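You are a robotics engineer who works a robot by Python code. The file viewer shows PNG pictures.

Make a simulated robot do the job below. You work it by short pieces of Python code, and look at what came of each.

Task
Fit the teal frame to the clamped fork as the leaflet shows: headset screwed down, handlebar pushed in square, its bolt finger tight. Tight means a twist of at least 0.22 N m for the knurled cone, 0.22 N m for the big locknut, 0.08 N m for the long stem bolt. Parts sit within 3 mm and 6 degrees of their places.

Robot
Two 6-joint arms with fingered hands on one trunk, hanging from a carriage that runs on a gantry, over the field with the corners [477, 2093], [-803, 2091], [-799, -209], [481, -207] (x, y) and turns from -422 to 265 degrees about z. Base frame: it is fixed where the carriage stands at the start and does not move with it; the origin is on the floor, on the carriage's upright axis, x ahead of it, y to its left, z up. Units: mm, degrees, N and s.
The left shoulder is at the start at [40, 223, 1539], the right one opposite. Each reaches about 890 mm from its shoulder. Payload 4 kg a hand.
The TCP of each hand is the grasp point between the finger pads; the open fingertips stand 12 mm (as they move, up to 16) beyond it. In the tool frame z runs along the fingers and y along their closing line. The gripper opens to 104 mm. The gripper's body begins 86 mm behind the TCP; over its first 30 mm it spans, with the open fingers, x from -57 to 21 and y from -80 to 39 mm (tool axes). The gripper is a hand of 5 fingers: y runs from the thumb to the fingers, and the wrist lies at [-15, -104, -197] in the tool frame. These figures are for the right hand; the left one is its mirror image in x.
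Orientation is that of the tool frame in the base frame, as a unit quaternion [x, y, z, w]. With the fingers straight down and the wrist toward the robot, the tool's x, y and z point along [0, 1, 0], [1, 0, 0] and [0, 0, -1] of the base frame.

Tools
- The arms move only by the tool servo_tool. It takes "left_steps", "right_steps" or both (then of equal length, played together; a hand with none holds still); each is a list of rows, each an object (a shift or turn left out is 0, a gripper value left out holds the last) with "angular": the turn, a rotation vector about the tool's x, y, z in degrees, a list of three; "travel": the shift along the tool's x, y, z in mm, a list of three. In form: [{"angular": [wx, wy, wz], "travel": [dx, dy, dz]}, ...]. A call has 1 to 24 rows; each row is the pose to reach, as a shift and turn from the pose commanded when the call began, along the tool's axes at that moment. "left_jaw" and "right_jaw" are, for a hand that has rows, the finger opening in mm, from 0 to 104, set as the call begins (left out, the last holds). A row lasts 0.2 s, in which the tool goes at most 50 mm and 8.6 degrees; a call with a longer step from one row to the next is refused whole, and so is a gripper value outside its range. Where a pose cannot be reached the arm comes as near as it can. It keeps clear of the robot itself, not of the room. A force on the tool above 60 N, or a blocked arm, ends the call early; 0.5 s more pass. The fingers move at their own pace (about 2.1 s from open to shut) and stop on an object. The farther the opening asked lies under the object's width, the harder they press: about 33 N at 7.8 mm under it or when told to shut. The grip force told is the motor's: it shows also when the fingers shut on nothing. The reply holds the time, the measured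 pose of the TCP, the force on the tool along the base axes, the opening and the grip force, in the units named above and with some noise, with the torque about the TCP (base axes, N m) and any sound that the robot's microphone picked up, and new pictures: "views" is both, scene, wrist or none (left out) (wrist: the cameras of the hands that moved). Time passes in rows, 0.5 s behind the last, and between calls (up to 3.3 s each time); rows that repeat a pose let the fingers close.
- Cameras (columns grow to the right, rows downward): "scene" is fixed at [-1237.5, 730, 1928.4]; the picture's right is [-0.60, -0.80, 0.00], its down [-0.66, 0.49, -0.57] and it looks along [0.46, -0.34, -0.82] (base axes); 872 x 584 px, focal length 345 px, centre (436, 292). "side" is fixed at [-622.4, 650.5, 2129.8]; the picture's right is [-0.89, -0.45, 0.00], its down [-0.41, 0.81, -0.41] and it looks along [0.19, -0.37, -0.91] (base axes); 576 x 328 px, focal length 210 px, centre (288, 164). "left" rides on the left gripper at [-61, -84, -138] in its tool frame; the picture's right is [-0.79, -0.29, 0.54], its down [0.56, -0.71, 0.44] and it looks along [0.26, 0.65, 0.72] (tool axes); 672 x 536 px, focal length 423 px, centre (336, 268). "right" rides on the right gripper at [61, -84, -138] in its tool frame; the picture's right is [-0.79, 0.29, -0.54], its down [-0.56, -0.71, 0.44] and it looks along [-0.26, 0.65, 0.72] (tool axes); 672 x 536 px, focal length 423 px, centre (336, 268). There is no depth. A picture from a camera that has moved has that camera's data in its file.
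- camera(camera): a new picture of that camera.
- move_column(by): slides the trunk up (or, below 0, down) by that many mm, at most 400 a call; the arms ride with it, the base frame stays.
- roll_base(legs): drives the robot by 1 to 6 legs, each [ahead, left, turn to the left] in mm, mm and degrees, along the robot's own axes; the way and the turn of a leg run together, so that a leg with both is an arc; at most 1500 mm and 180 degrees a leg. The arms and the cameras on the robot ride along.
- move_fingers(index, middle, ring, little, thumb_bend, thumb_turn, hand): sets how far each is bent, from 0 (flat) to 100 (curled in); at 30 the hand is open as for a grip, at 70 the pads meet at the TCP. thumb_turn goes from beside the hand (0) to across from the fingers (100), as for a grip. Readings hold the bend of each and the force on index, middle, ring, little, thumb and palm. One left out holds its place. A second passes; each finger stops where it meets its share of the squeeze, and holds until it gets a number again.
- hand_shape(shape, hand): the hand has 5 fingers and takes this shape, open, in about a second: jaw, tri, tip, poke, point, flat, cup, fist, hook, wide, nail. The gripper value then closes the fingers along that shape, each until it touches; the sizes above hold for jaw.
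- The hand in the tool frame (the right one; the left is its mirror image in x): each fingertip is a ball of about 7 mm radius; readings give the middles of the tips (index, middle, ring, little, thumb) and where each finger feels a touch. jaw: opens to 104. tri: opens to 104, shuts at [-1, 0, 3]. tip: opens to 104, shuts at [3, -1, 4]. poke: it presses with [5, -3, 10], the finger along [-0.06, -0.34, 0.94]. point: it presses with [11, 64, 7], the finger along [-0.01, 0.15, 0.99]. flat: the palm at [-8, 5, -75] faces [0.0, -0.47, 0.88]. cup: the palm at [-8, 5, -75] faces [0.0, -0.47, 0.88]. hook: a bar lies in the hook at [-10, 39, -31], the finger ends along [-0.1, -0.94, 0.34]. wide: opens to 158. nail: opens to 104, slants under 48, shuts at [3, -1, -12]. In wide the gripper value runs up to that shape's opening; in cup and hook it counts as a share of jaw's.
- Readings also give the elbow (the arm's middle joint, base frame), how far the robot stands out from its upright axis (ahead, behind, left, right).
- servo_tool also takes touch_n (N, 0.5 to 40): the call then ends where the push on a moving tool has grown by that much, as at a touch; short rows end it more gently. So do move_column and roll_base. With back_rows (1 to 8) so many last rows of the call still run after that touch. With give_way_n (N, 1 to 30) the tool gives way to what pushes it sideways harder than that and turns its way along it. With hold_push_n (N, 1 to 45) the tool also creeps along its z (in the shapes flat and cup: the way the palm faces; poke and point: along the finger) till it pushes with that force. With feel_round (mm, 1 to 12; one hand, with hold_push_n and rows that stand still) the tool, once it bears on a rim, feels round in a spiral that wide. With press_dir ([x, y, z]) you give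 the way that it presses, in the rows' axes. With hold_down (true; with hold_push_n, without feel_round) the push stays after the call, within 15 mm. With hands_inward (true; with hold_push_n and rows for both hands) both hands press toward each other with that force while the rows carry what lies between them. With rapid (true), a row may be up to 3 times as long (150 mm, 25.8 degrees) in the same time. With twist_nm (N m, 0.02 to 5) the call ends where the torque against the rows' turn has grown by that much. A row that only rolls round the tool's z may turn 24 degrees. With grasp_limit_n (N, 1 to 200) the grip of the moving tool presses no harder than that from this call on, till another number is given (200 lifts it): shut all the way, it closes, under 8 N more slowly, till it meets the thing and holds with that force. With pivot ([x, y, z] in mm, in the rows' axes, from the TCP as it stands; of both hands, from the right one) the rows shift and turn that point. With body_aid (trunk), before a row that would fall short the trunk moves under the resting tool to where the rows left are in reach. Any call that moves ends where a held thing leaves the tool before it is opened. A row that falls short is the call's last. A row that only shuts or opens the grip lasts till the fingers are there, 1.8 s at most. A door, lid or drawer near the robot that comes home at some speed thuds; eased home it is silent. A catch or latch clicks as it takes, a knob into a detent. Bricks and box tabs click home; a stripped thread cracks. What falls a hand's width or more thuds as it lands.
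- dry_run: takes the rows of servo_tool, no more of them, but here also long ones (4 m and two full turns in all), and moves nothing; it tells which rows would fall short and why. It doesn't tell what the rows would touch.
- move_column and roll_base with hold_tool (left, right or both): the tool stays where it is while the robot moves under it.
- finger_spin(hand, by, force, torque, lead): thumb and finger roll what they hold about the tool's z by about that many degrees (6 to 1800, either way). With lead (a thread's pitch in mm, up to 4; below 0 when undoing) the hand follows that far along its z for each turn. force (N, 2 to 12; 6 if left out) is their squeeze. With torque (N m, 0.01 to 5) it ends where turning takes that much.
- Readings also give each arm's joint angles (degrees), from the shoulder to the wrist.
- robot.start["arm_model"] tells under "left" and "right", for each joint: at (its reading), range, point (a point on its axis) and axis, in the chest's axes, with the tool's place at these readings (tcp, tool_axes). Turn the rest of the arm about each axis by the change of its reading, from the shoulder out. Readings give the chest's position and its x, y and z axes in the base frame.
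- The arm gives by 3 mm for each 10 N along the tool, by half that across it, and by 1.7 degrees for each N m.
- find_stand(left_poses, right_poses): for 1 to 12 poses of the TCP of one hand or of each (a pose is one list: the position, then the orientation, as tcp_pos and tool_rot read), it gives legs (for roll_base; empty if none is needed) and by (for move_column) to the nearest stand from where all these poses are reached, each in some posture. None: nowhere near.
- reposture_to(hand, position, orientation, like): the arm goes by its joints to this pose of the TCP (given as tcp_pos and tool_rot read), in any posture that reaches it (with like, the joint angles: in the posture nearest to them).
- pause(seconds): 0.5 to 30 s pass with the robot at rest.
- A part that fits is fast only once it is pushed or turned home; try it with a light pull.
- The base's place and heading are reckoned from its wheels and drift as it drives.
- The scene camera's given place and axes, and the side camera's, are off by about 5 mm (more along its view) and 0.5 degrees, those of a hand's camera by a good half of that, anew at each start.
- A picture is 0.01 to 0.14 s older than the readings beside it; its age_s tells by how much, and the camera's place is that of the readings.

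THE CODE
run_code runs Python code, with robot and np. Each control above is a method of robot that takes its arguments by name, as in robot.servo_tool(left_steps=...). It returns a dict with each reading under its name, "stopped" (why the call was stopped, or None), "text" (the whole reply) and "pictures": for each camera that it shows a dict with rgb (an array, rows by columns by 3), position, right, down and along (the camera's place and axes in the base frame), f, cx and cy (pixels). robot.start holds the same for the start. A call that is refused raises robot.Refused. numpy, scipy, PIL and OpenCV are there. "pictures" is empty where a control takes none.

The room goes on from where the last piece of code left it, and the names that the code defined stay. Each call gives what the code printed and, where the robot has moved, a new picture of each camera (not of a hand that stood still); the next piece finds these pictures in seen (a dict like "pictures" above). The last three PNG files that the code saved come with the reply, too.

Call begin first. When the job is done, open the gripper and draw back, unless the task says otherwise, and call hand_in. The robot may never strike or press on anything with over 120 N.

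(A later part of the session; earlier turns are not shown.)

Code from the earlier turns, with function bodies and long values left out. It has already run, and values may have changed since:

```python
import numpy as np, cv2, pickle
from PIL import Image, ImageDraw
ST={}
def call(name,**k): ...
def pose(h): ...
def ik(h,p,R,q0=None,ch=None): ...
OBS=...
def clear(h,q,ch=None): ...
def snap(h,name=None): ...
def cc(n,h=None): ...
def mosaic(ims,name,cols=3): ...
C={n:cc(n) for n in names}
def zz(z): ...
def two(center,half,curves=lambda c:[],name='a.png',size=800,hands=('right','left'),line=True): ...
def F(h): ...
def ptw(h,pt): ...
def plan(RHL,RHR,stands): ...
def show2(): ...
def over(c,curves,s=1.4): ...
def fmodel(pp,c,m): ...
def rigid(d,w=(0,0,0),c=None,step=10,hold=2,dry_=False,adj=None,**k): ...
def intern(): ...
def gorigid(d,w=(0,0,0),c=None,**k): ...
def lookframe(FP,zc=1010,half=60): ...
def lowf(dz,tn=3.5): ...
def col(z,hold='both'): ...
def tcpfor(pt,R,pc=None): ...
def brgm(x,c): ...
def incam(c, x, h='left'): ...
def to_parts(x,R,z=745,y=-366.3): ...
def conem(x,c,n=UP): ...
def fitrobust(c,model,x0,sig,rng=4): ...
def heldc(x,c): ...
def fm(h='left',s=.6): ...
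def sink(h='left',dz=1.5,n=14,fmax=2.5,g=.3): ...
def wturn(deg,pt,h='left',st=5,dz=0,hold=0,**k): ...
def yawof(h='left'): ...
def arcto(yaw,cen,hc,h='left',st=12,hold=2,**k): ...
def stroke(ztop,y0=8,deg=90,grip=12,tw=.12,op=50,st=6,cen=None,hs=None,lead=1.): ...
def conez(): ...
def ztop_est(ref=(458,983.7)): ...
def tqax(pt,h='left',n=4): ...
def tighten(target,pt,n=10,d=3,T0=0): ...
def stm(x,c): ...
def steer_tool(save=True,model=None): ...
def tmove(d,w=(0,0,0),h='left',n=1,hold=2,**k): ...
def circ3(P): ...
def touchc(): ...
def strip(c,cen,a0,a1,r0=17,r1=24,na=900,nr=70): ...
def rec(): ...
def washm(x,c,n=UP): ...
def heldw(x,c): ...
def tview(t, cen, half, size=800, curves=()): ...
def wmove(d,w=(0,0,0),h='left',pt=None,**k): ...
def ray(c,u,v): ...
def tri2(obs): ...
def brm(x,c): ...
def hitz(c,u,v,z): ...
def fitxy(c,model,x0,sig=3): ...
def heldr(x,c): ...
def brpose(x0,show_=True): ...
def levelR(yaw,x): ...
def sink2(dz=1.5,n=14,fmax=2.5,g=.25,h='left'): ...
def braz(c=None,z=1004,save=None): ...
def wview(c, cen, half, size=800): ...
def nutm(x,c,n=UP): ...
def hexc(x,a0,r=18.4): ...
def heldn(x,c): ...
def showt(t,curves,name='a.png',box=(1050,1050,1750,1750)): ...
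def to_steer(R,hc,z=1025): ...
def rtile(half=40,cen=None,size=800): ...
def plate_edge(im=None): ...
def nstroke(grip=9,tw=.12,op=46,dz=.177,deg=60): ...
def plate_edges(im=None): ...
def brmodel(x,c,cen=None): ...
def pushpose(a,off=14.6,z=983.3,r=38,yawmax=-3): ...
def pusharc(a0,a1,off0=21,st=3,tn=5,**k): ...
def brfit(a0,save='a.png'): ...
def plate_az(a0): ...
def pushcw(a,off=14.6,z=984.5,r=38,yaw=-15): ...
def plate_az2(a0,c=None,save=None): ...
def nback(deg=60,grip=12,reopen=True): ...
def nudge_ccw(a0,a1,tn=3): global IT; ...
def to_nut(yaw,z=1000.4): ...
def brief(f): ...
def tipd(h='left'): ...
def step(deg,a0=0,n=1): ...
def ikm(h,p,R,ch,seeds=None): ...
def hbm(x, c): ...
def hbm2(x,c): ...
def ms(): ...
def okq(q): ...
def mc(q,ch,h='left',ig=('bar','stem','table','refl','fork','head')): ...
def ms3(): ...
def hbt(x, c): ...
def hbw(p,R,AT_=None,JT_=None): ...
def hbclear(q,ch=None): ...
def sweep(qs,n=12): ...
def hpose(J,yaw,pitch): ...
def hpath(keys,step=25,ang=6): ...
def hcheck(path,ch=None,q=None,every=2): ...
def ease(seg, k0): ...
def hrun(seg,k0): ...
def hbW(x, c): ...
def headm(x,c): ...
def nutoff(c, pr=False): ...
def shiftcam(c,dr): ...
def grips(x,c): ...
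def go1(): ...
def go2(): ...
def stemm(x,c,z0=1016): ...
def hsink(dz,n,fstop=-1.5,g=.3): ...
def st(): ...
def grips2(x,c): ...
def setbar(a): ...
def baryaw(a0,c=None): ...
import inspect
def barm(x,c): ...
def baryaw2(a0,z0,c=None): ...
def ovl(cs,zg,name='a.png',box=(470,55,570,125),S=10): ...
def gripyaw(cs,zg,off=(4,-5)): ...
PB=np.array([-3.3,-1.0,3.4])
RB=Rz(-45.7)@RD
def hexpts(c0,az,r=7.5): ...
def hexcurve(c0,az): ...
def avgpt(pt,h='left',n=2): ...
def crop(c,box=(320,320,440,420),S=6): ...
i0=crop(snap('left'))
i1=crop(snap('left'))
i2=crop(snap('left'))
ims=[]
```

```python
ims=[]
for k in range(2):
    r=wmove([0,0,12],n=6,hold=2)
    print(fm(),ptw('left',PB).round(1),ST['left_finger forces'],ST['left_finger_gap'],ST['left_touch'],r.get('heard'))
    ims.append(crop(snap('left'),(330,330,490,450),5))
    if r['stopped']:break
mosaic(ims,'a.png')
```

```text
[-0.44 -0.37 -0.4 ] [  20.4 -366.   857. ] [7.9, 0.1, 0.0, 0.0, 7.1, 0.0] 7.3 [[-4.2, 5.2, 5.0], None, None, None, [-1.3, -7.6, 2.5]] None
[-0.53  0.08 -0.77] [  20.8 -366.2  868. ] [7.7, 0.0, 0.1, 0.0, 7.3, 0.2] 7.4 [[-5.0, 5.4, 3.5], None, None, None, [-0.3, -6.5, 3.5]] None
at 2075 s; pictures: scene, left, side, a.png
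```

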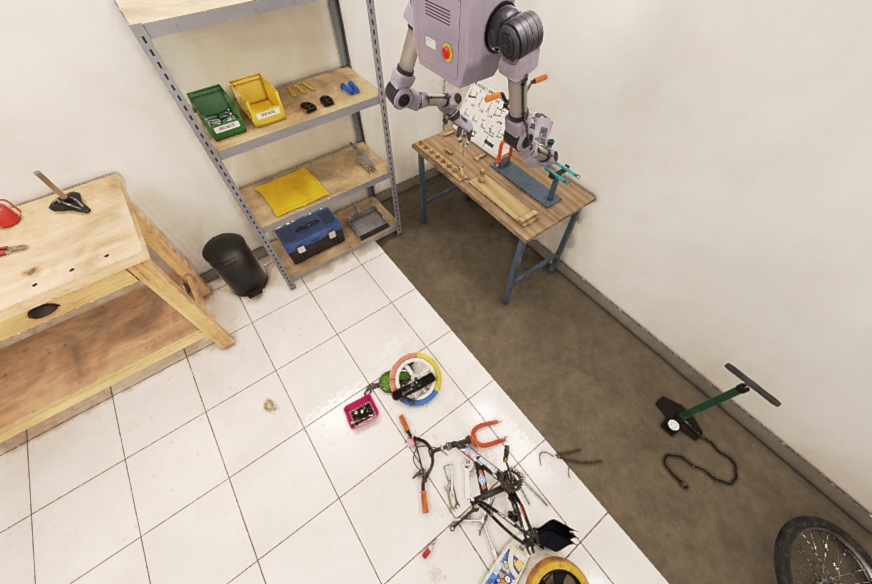

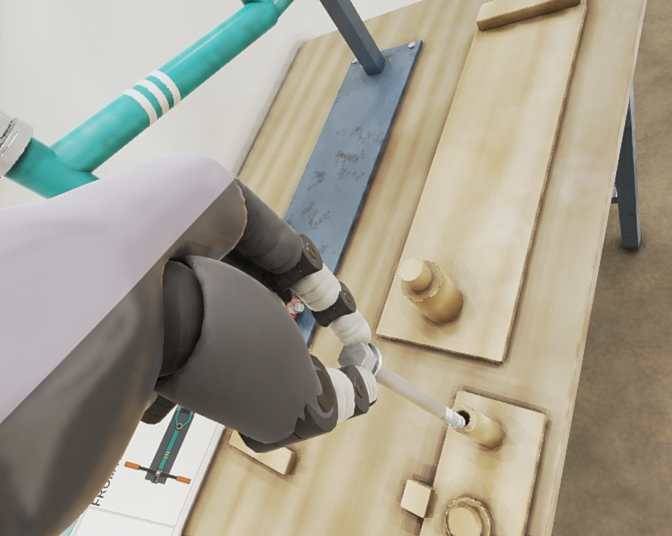

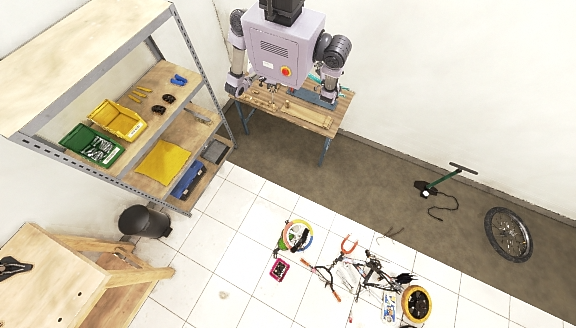

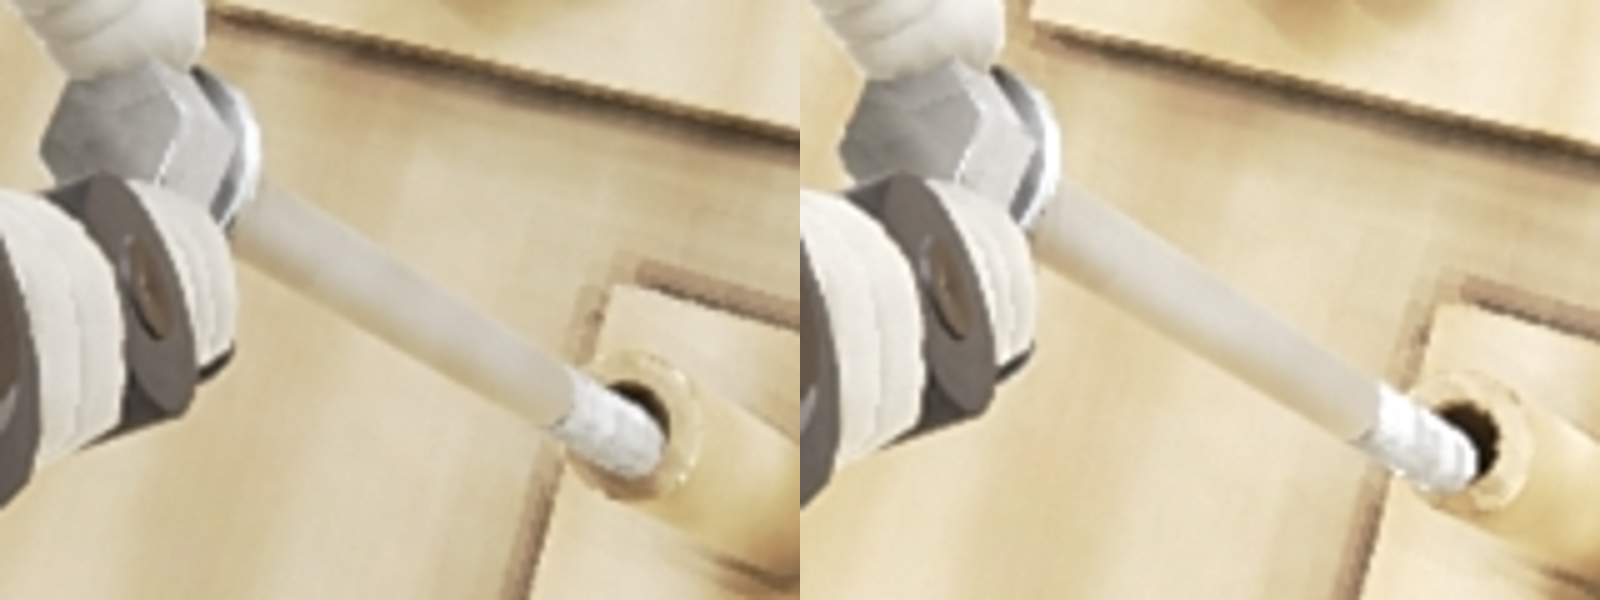

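```python
OBS.pop('bolt',None)
OBS['holder']=([21.4,-367.8,660],[21.4,-367.8,725],9)
WP=[np.array(p,float) for p in([21,-367,890],[110,-440,930],[130,-560,1100],[110,-633,1230],[-38.3,-633.3,1230],[-38.3,-633.3,1150],[-38.3,-633.3,1083])]
q=np.array(ST['left_joint angles'])
for a,b in zip(WP[:-1],WP[1:]):
    for t in(.5,1):
        p=a+(b-a)*t;q,e=ik('left',tcpfor(p,RB,PB),RB,q);m=clear('left',q);k=min(m,key=lambda k:m[k][0])
        print(p,np.round(q),round(e,1),k,np.round(m[k][0]))
print([ (j['range']) for j in robot.start['arm_model']['left']['joints']] if 'joints' in robot.start['arm_model']['left'] else robot.start['arm_model']['left'].keys())
```

```text
[  65.5 -403.5  910. ] [-22.  20.   0. 104.  48. -55. -52.] 0.0 bar 86.0
[ 110. -440.  930.] [-17.  28.   0. 100.  55. -56. -51.] 0.0 bar 114.0
[ 120. -500. 1015.] [ -9.  33.   0. 107.  56. -65. -41.] 0.0 bar 91.0
[ 130. -560. 1100.] [  3.  37.   0. 107.  59. -76. -34.] 0.0 bar 104.0
[ 120.  -596.5 1165. ] [ 14.  35.   0. 108.  59. -86. -30.] 0.0 bar 131.0
[ 110. -633. 1230.] [ 26.  30.   0. 105.  57. -97. -28.] 0.0 bar 164.0
[  35.85 -633.15 1230.  ] [  27.   16.    0.  110.   43. -104.  -26.] 0.0 bar 119.0
[ -38.3 -633.3 1230. ] [  28.   -0.    0.  111.   27. -109.  -30.] 0.0 bar 94.0
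[ -38.3 -633.3 1190. ] [  24.   -0.    0.  108.   26. -103.  -33.] 0.0 bar 64.0
[ -38.3 -633.3 1150. ] [ 21.  -0.   0. 104.  26. -97. -36.] 0.0 bar 24.0
[ -38.3 -633.3 1116.5] [ 19.  -0.   0. 101.  25. -92. -38.] 0.0 bar -8.0
[ -38.3 -633.3 1083. ] [ 17.  -0.   0.  97.  25. -87. -41.] 0.0 bar -6.0
dict_keys(['at', 'range', 'point', 'axis', 'slides', 'tcp', 'tool_axes'])
at 2075 s; pictures: none, as the robot has not moved
```

```python
def setbar2():
    OBS['bar']=(list(zz(1100)+[0,110,0]),list(zz(1100)+[0,192,0]),14);OBS['bar2']=(list(zz(1100)-[0,110,0]),list(zz(1100)-[0,192,0]),14)
    OBS['barc']=(list(zz(1050)+[0,58,0]),list(zz(1050)-[0,58,0]),10)
    OBS['ris1']=(list(zz(1050)+[0,62,0]),list(zz(1098)+[0,96,0]),11);OBS['ris2']=(list(zz(1050)-[0,62,0]),list(zz(1098)-[0,96,0]),11)
setbar2()
def carry(p,step=11):
    d=np.array(p)-ptw('left',PB);L=np.linalg.norm(d);n=int(min(23,max(4,np.ceil(L/step*1.5))))
    R=pose('left')[1];s=(1-np.cos(np.pi*np.arange(1,n+1)/n))/2
    rows=[{'travel':[float(v) for v in R.T@d*t]} for t in s]
    r=call('servo_tool',left_steps=rows+[rows[-1]])
    print(ptw('left',PB).round(1),F('left'),ST['left_finger forces'],ST['left_finger_gap'],ST['left_touch'][0],ST['left_touch'][4],r['stopped'],r.get('heard'));return r
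ims=[]
for p in WP[:4]:
    r=carry(p);ims.append(crop(snap('left'),(330,330,490,450),3))
    if r['stopped'] or ST['left_finger forces'][0]<5:break
mosaic(ims,'a.png');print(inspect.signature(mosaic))
```

```text
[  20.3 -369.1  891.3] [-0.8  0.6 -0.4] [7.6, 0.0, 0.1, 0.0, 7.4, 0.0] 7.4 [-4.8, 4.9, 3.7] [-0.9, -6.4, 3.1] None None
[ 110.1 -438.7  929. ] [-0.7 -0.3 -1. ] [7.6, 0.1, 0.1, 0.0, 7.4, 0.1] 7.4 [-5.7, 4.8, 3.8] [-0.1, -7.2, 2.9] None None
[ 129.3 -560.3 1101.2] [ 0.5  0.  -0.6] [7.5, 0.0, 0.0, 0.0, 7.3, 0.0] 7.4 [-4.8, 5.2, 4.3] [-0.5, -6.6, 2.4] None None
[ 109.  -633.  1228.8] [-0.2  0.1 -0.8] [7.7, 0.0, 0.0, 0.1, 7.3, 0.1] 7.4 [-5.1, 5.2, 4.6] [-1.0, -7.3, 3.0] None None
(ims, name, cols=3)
at 2090 s; pictures: scene, left, side, a.png
```

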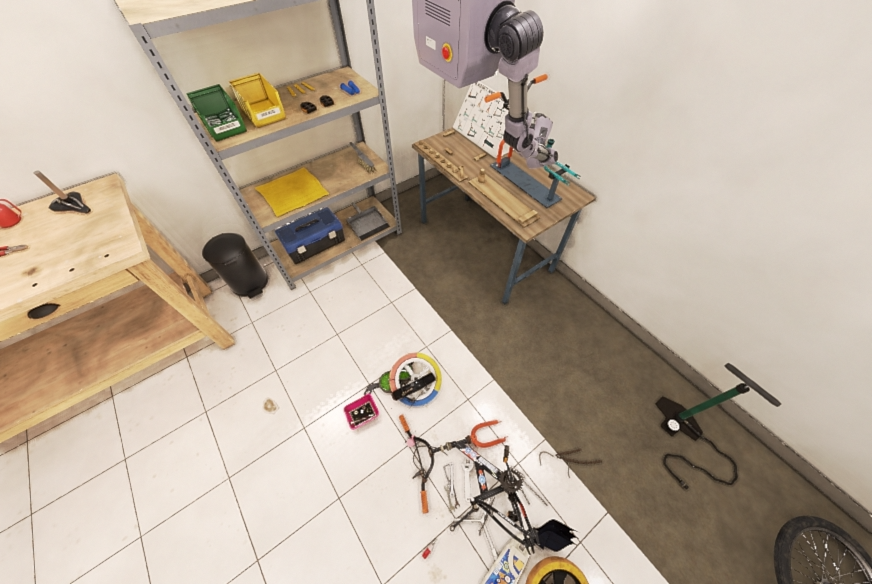

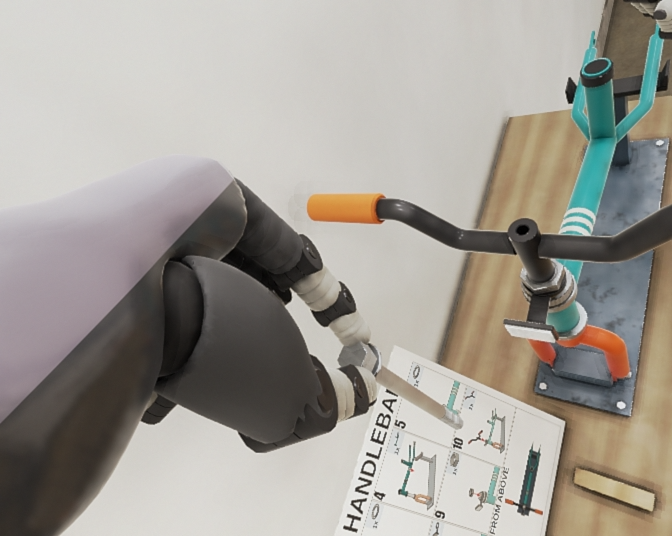

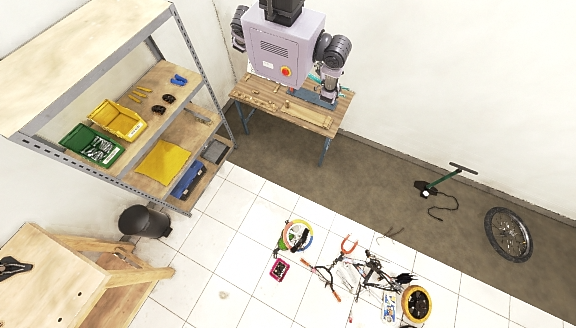

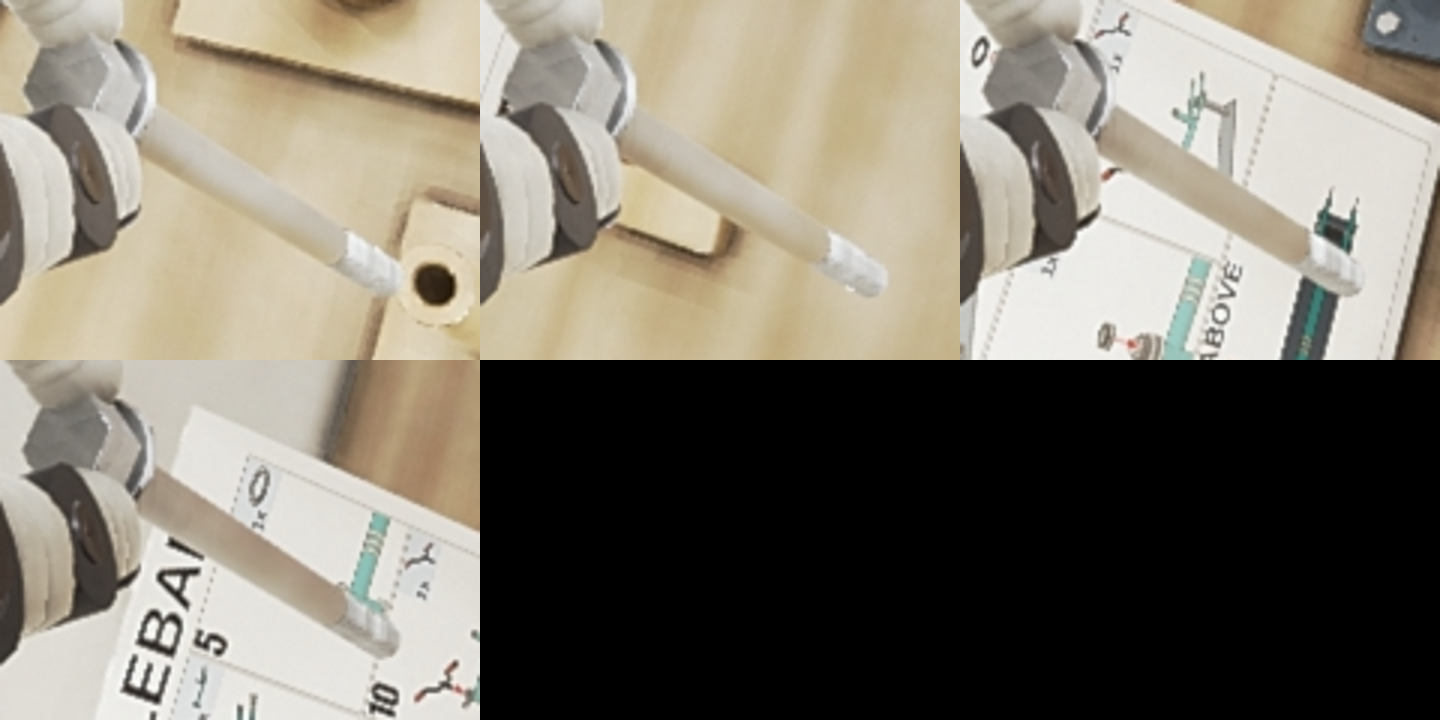

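```python
C['st0']=cc(snap('left'))
carry([-38.3,-633.3,1222]);call('pause',seconds=1)
STOP_=np.array([-38.3,-633.3,1072.5])
pc=ptw('left',PB)
cs_=two(np.array([-38.3,-633.3,1100.]),50,lambda c:[np.linspace(pc,pc-[0,0,126],43),np.linspace(STOP_,STOP_+[0,0,20],11)])
```

```text
[ -37.9 -633.4 1222.1] [ 0.2 -0.5  0.4] [7.6, 0.1, 0.0, 0.0, 7.5, 0.0] 7.4 [-4.9, 4.2, 3.5] [-1.3, -7.5, 2.4] None None
right dir [-0.61 -0.79  0.  ] dist 337.0
right dir [-0.98  0.2   0.  ] dist 282.0
at 2095 s; pictures: scene, left, side, a.png
```

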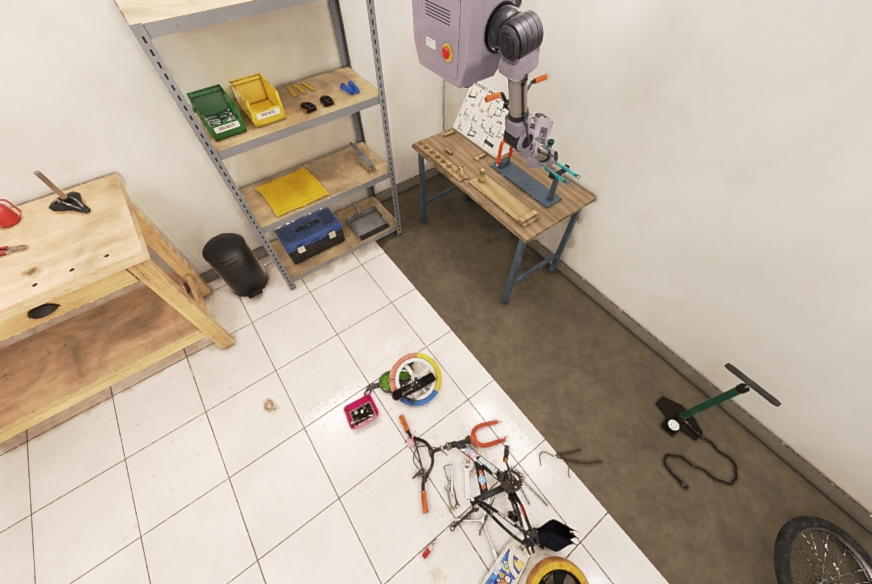

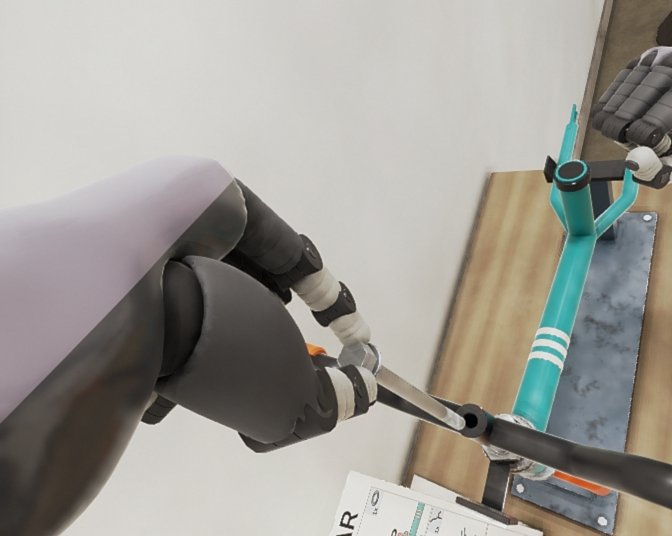

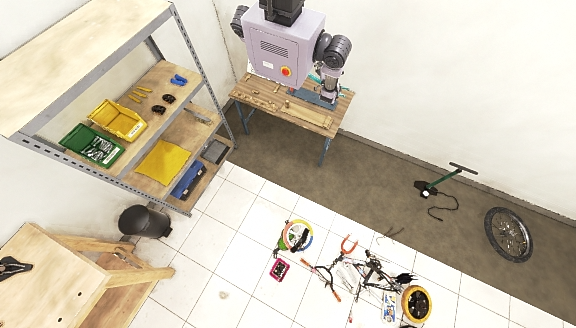

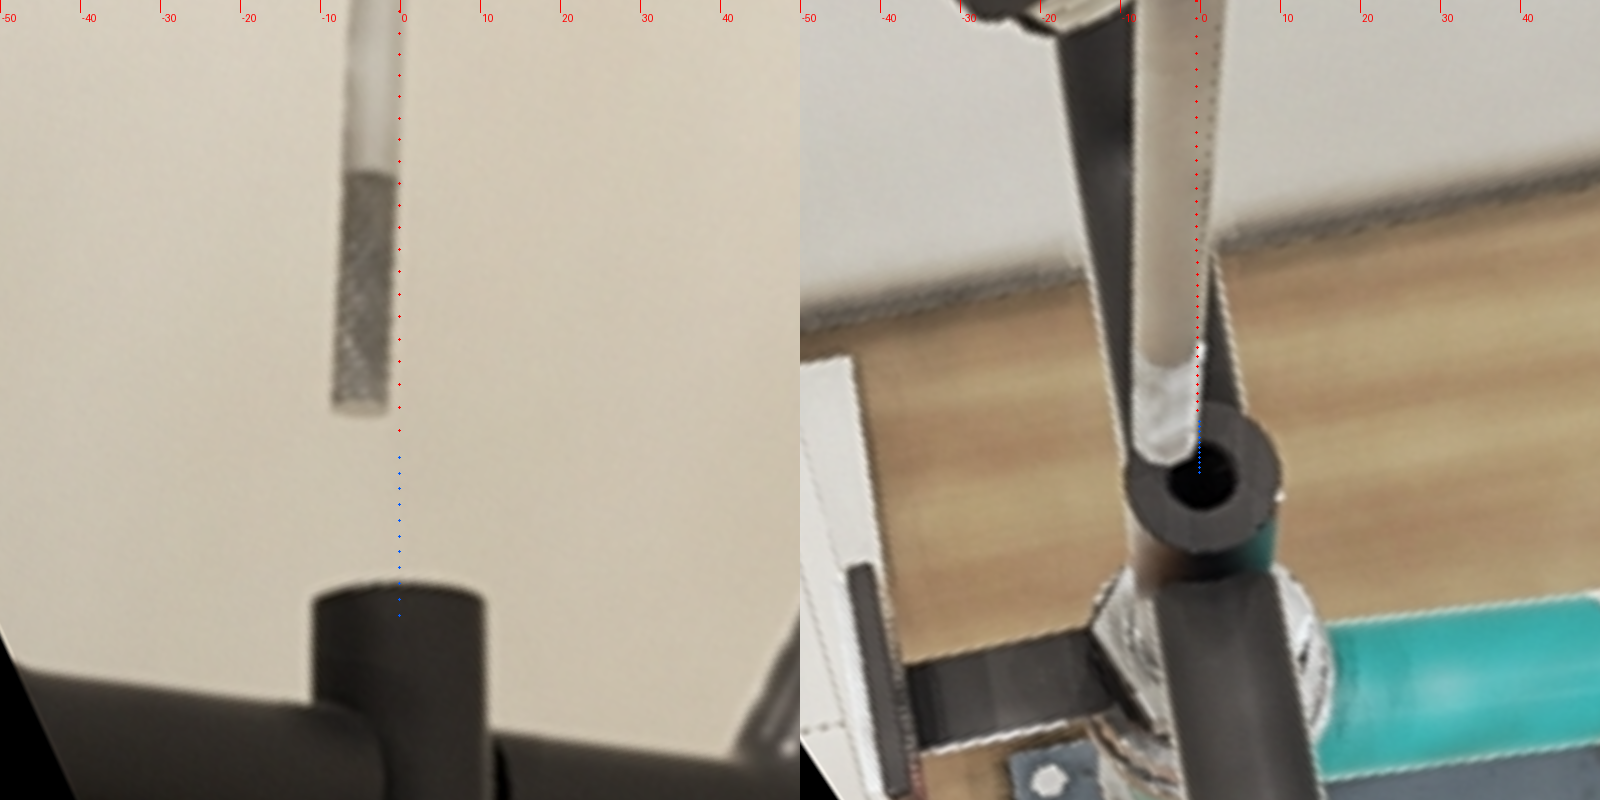

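```python
r=wmove([0,0,-14],[-0.97,2.45,0],pt=PB,n=6,hold=3);call('pause',seconds=1)
pc=ptw('left',PB);print(pc,ST['left_joint angles'])
cs_=two(np.array([-38.3,-633.3,1085.]),30,lambda c:[np.linspace(pc,pc-[0,0,124],32)])
```

```text
[ -37.14 -633.   1208.32] [24.5, 2.0, 0.0, 110.4, 30.5, -103.4, -30.1]
right dir [-0.61 -0.79  0.  ] dist 333.0
right dir [-0.97  0.24  0.  ] dist 283.0
at 2098 s; pictures: scene, left, side, a.png
```

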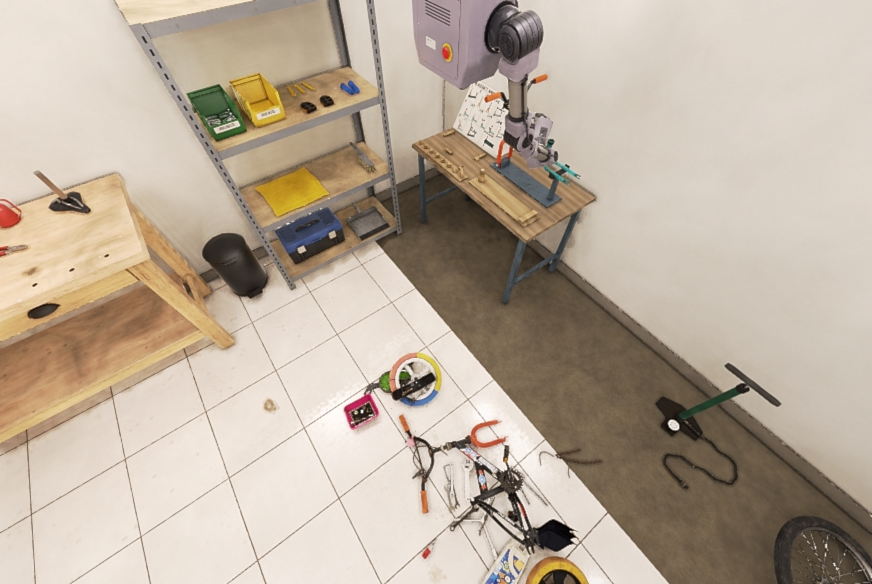

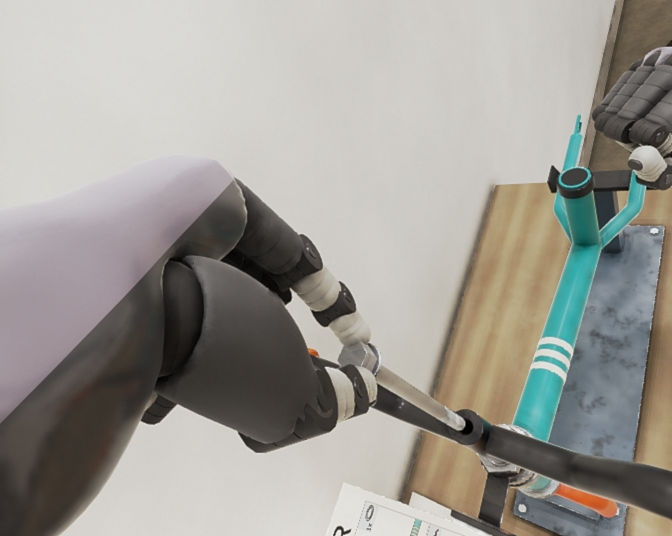

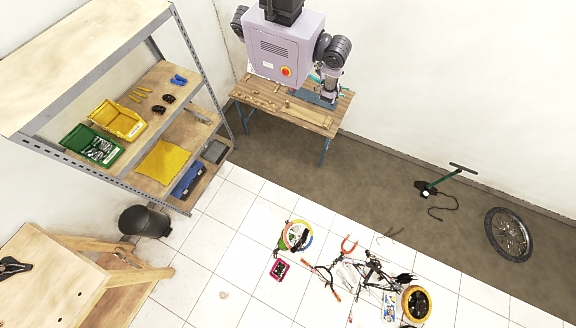

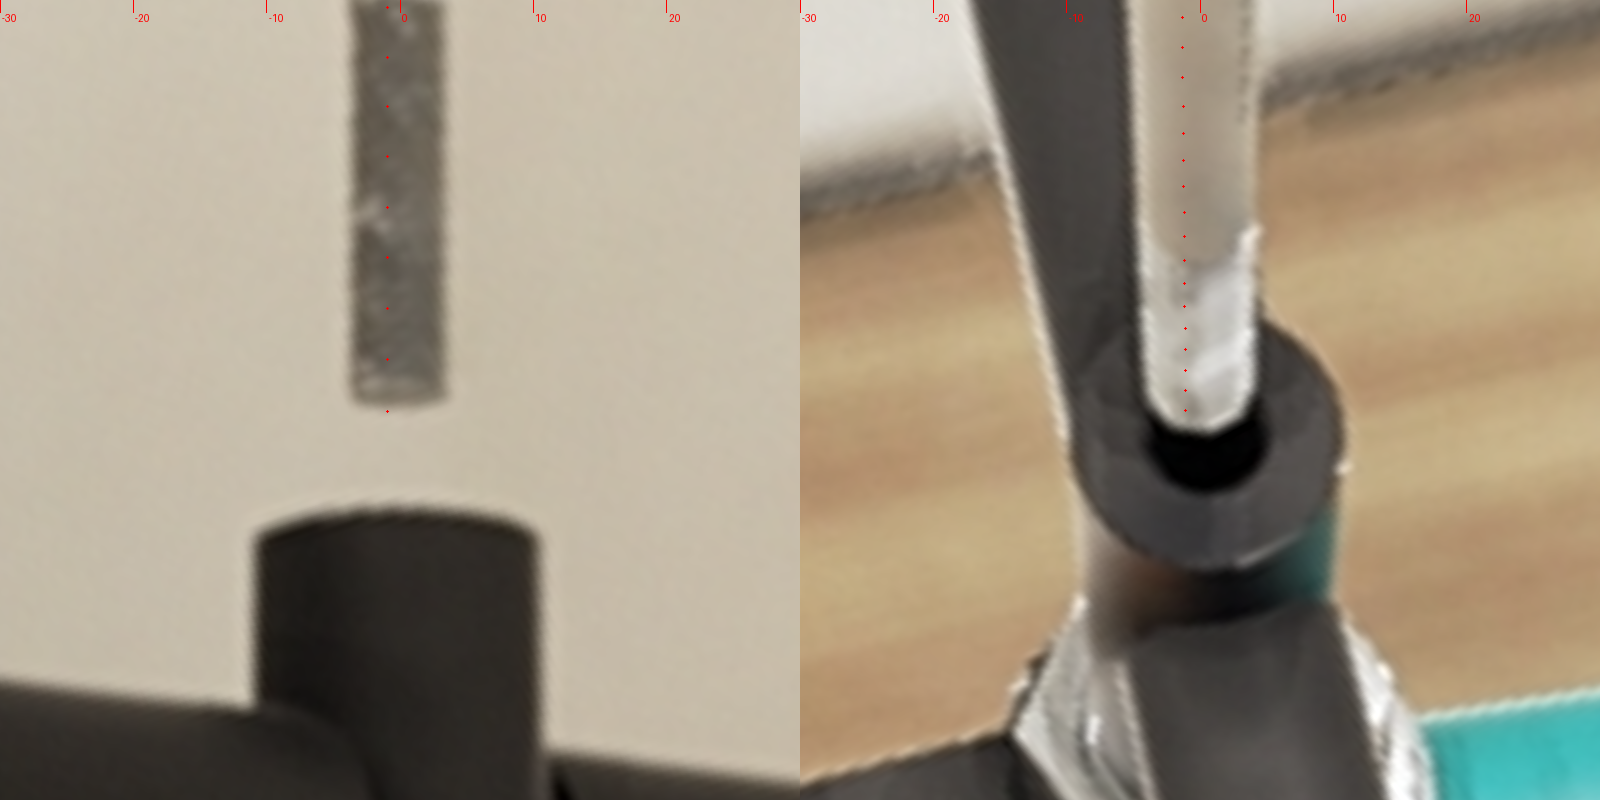

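```python
r=wmove([-.5,.6,-7.5],n=5,hold=3);call('pause',seconds=.6)
pc=ptw('left',PB);print(pc,fm())
cs_=two(np.array([-38.3,-633.3,1076.]),20)
```

```text
[ -38.34 -631.7  1200.02] [ 0.16  0.12 -0.93]
right dir [-0.61 -0.79  0.  ] dist 331.0
right dir [-0.97  0.23  0.  ] dist 285.0
at 2101 s; pictures: scene, left, side, a.png
```

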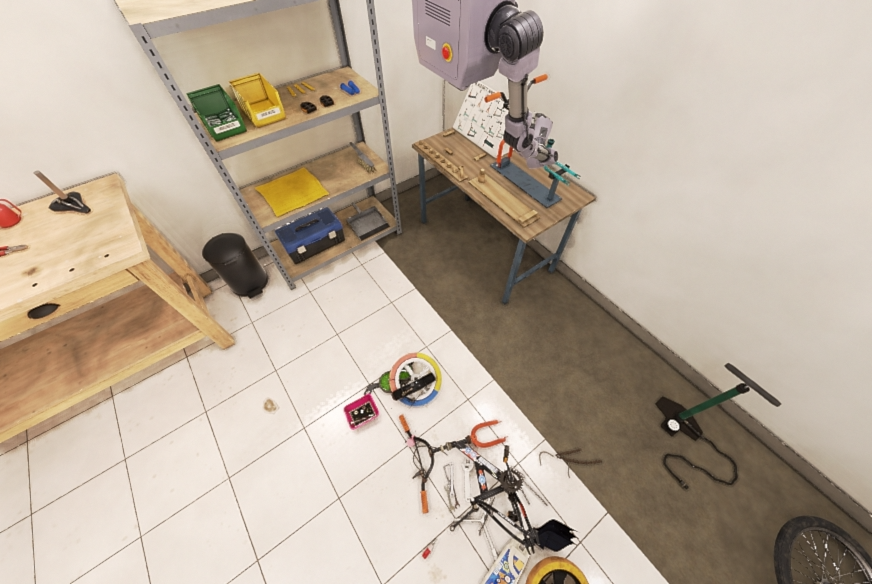

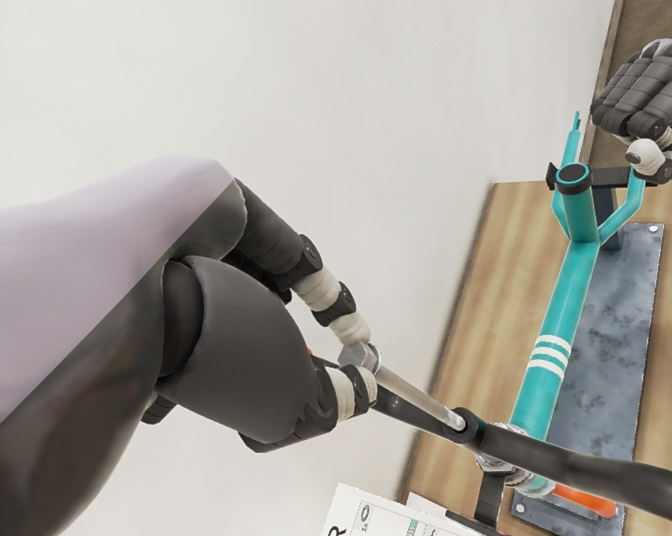

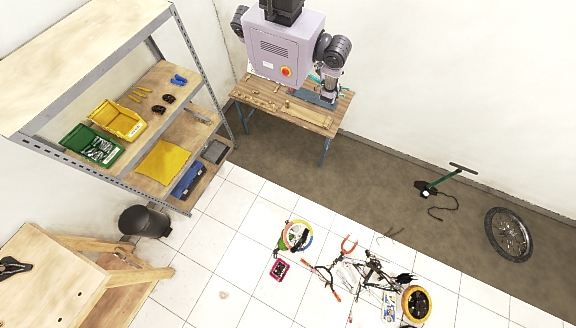

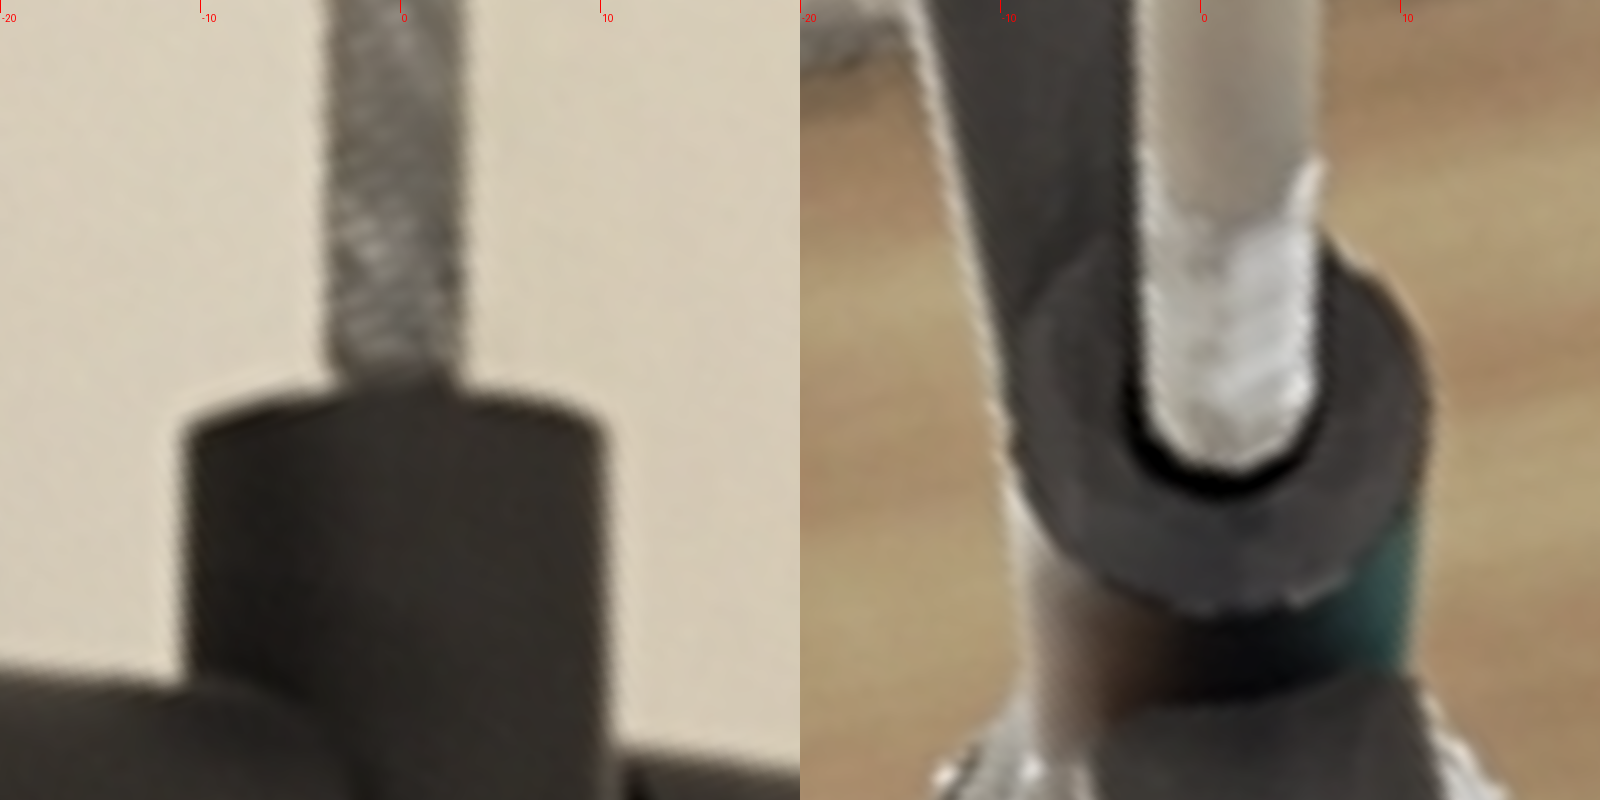

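```python
for i in range(8):
    r=wmove([0.15 if i==0 else 0,0,-1.3],n=1,hold=3);f=np.array(ST['left_mean force']);print(f,ptw('left',PB).round(1),ST['left_finger forces'][0],r.get('heard'))
    if f[2]>0.6:break
cs_=two(np.array([-38.3,-633.3,1076.]),20)
```

```text
[-0.09 -0.43 -0.47] [ -38.6 -632.6 1198.7] 7.5 None
[ 0.09  0.08 -0.71] [ -37.2 -632.  1198.9] 7.4 None
[ 0.08  0.12 -0.34] [ -37.2 -631.9 1198.6] 7.4 None
[-0.02 -0.34 -0.86] [ -38.2 -632.  1196.1] 7.5 None
[-0.15 -0.26 -0.69] [ -37.8 -632.1 1194.7] 7.5 None
[-0.19  0.24 -0.45] [ -38.1 -630.6 1193.5] 7.6 None
[ 0.08  0.   -0.47] [ -39.  -631.8 1191.5] 7.5 None
[ 0.05  0.01 -0.2 ] [ -37.3 -631.3 1191.5] 7.5 None
right dir [-0.61 -0.79  0.  ] dist 331.0
right dir [-0.97  0.25  0.  ] dist 276.0
at 2109 s; pictures: scene, left, side, a.png
```

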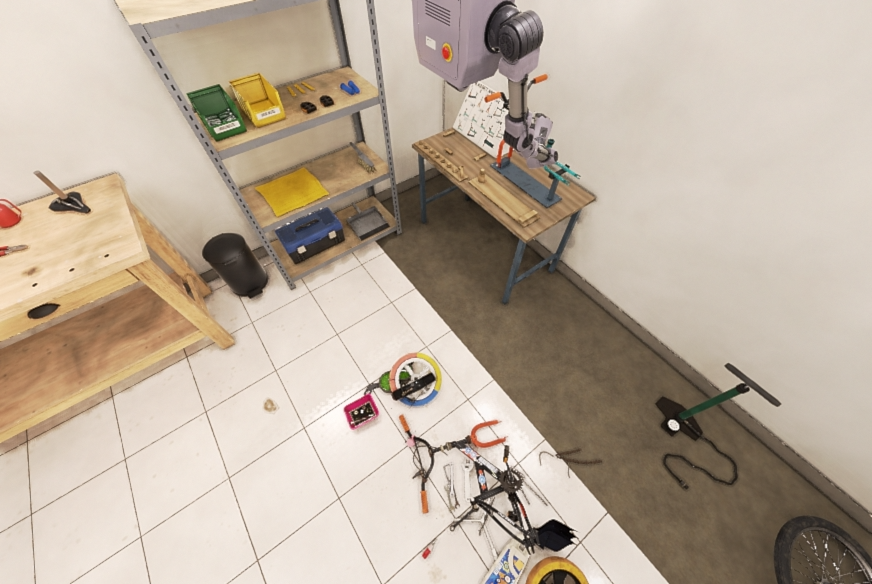

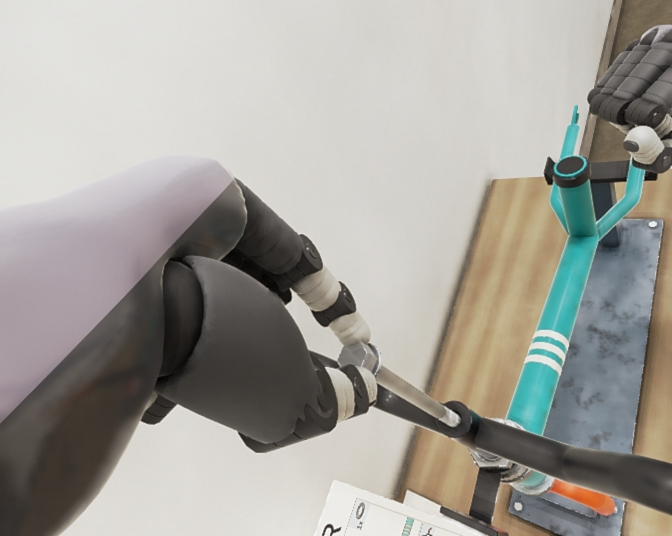

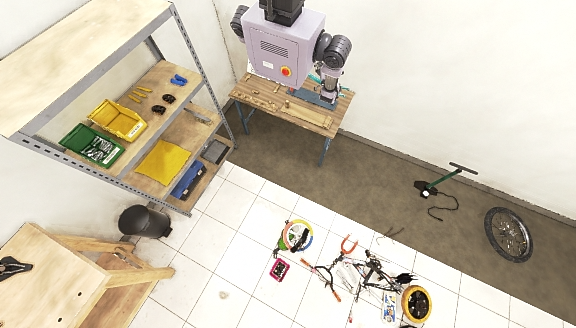

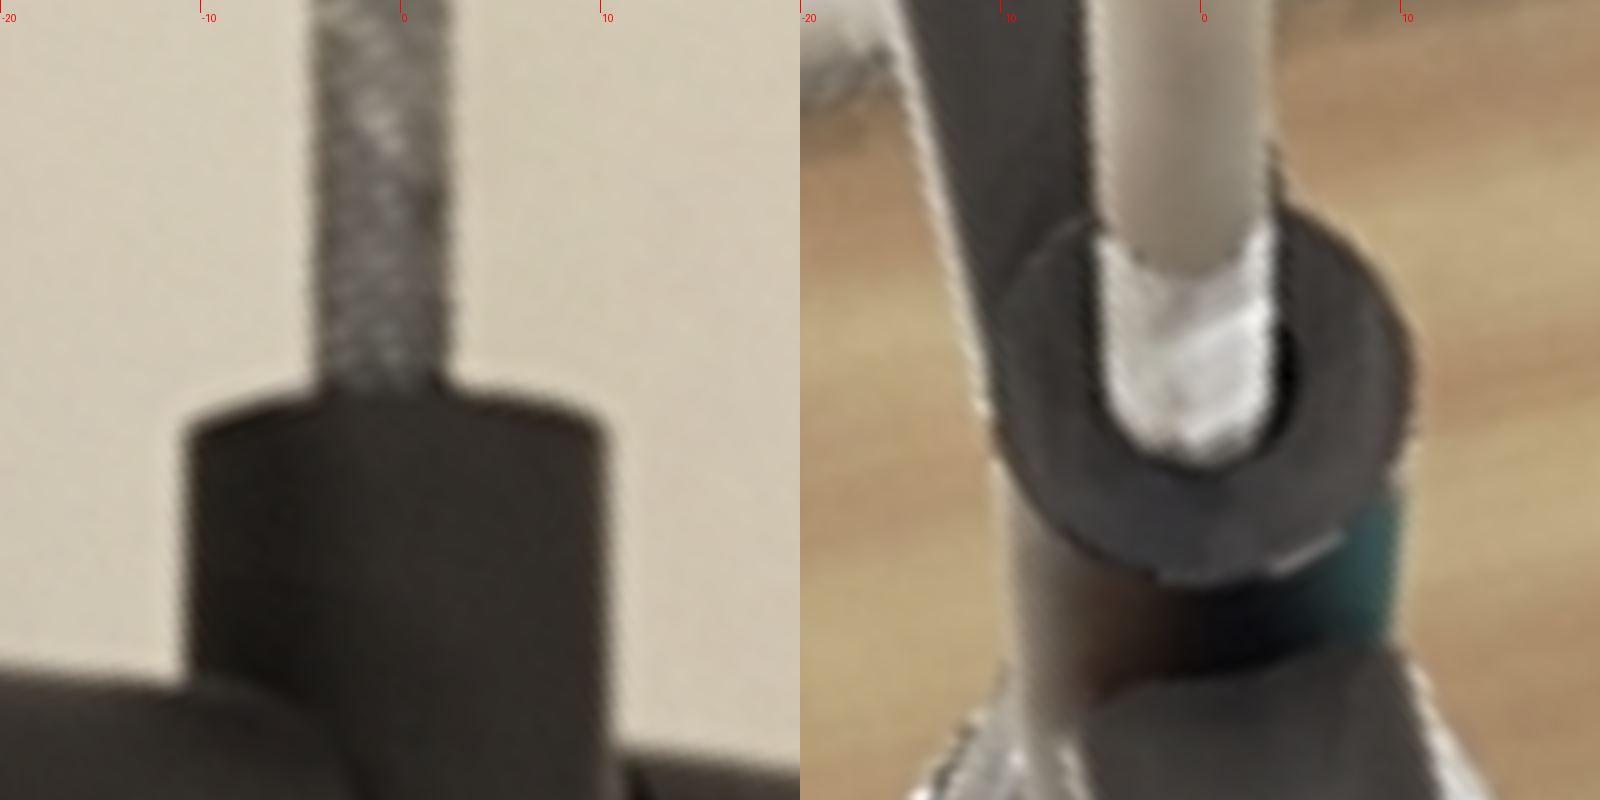

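```python
AX=np.array([-38.4,-633.0])
for i in range(10):
    p=ptw('left',PB);f=np.array(ST['left_mean force'])
    d=np.clip((AX-p[:2])*.35,-.6,.6)+np.clip(f[:2]*.3,-.4,.4)*(np.abs(f[:2])>.6)
    dz=min(10,p[2]-1096)
    if dz<1:break
    r=wmove([d[0],d[1],-dz],n=6,hold=3,touch_n=2.5);f=np.array(ST.get('left_mean force'));print(f,ptw('left',PB).round(1),ST['left_finger forces'][0],r.get('heard'))
    if f[2]>0.6 or r['stopped']:break
cs_=two(np.array([-38.3,-633.3,1085.]),30)
```

```text
[ 0.05  0.25 -0.71] [ -38.6 -631.9 1181.5] 7.6 None
[ 0.13  0.47 -0.53] [ -37.9 -632.2 1171.1] 7.4 None
[ 0.19  0.06 -0.35] [ -38.3 -633.  1160.4] 7.4 None
[-0.16 -0.02 -0.66] [ -39.5 -632.9 1150. ] 7.5 None
[-0.18 -0.07 -0.79] [ -38.3 -633.  1141.3] 7.5 None
[-0.26  0.14 -0.49] [ -38.3 -633.1 1130.6] 7.5 None
[-0.1  -0.14 -0.31] [ -37.9 -633.  1121.1] 7.5 None
[-0.2   0.09 -0.52] [ -38.3 -632.  1109.3] 7.4 None
[-0.07  0.27 -0.52] [ -39.1 -632.8 1100.3] 7.4 None
[-0.09  0.35 -0.32] [ -37.9 -633.1 1095.3] 7.3 None
right dir [-0.61 -0.79  0.  ] dist 333.0
right dir [-0.97  0.24  0.  ] dist 182.0
at 2129 s; pictures: scene, left, side, a.png
```

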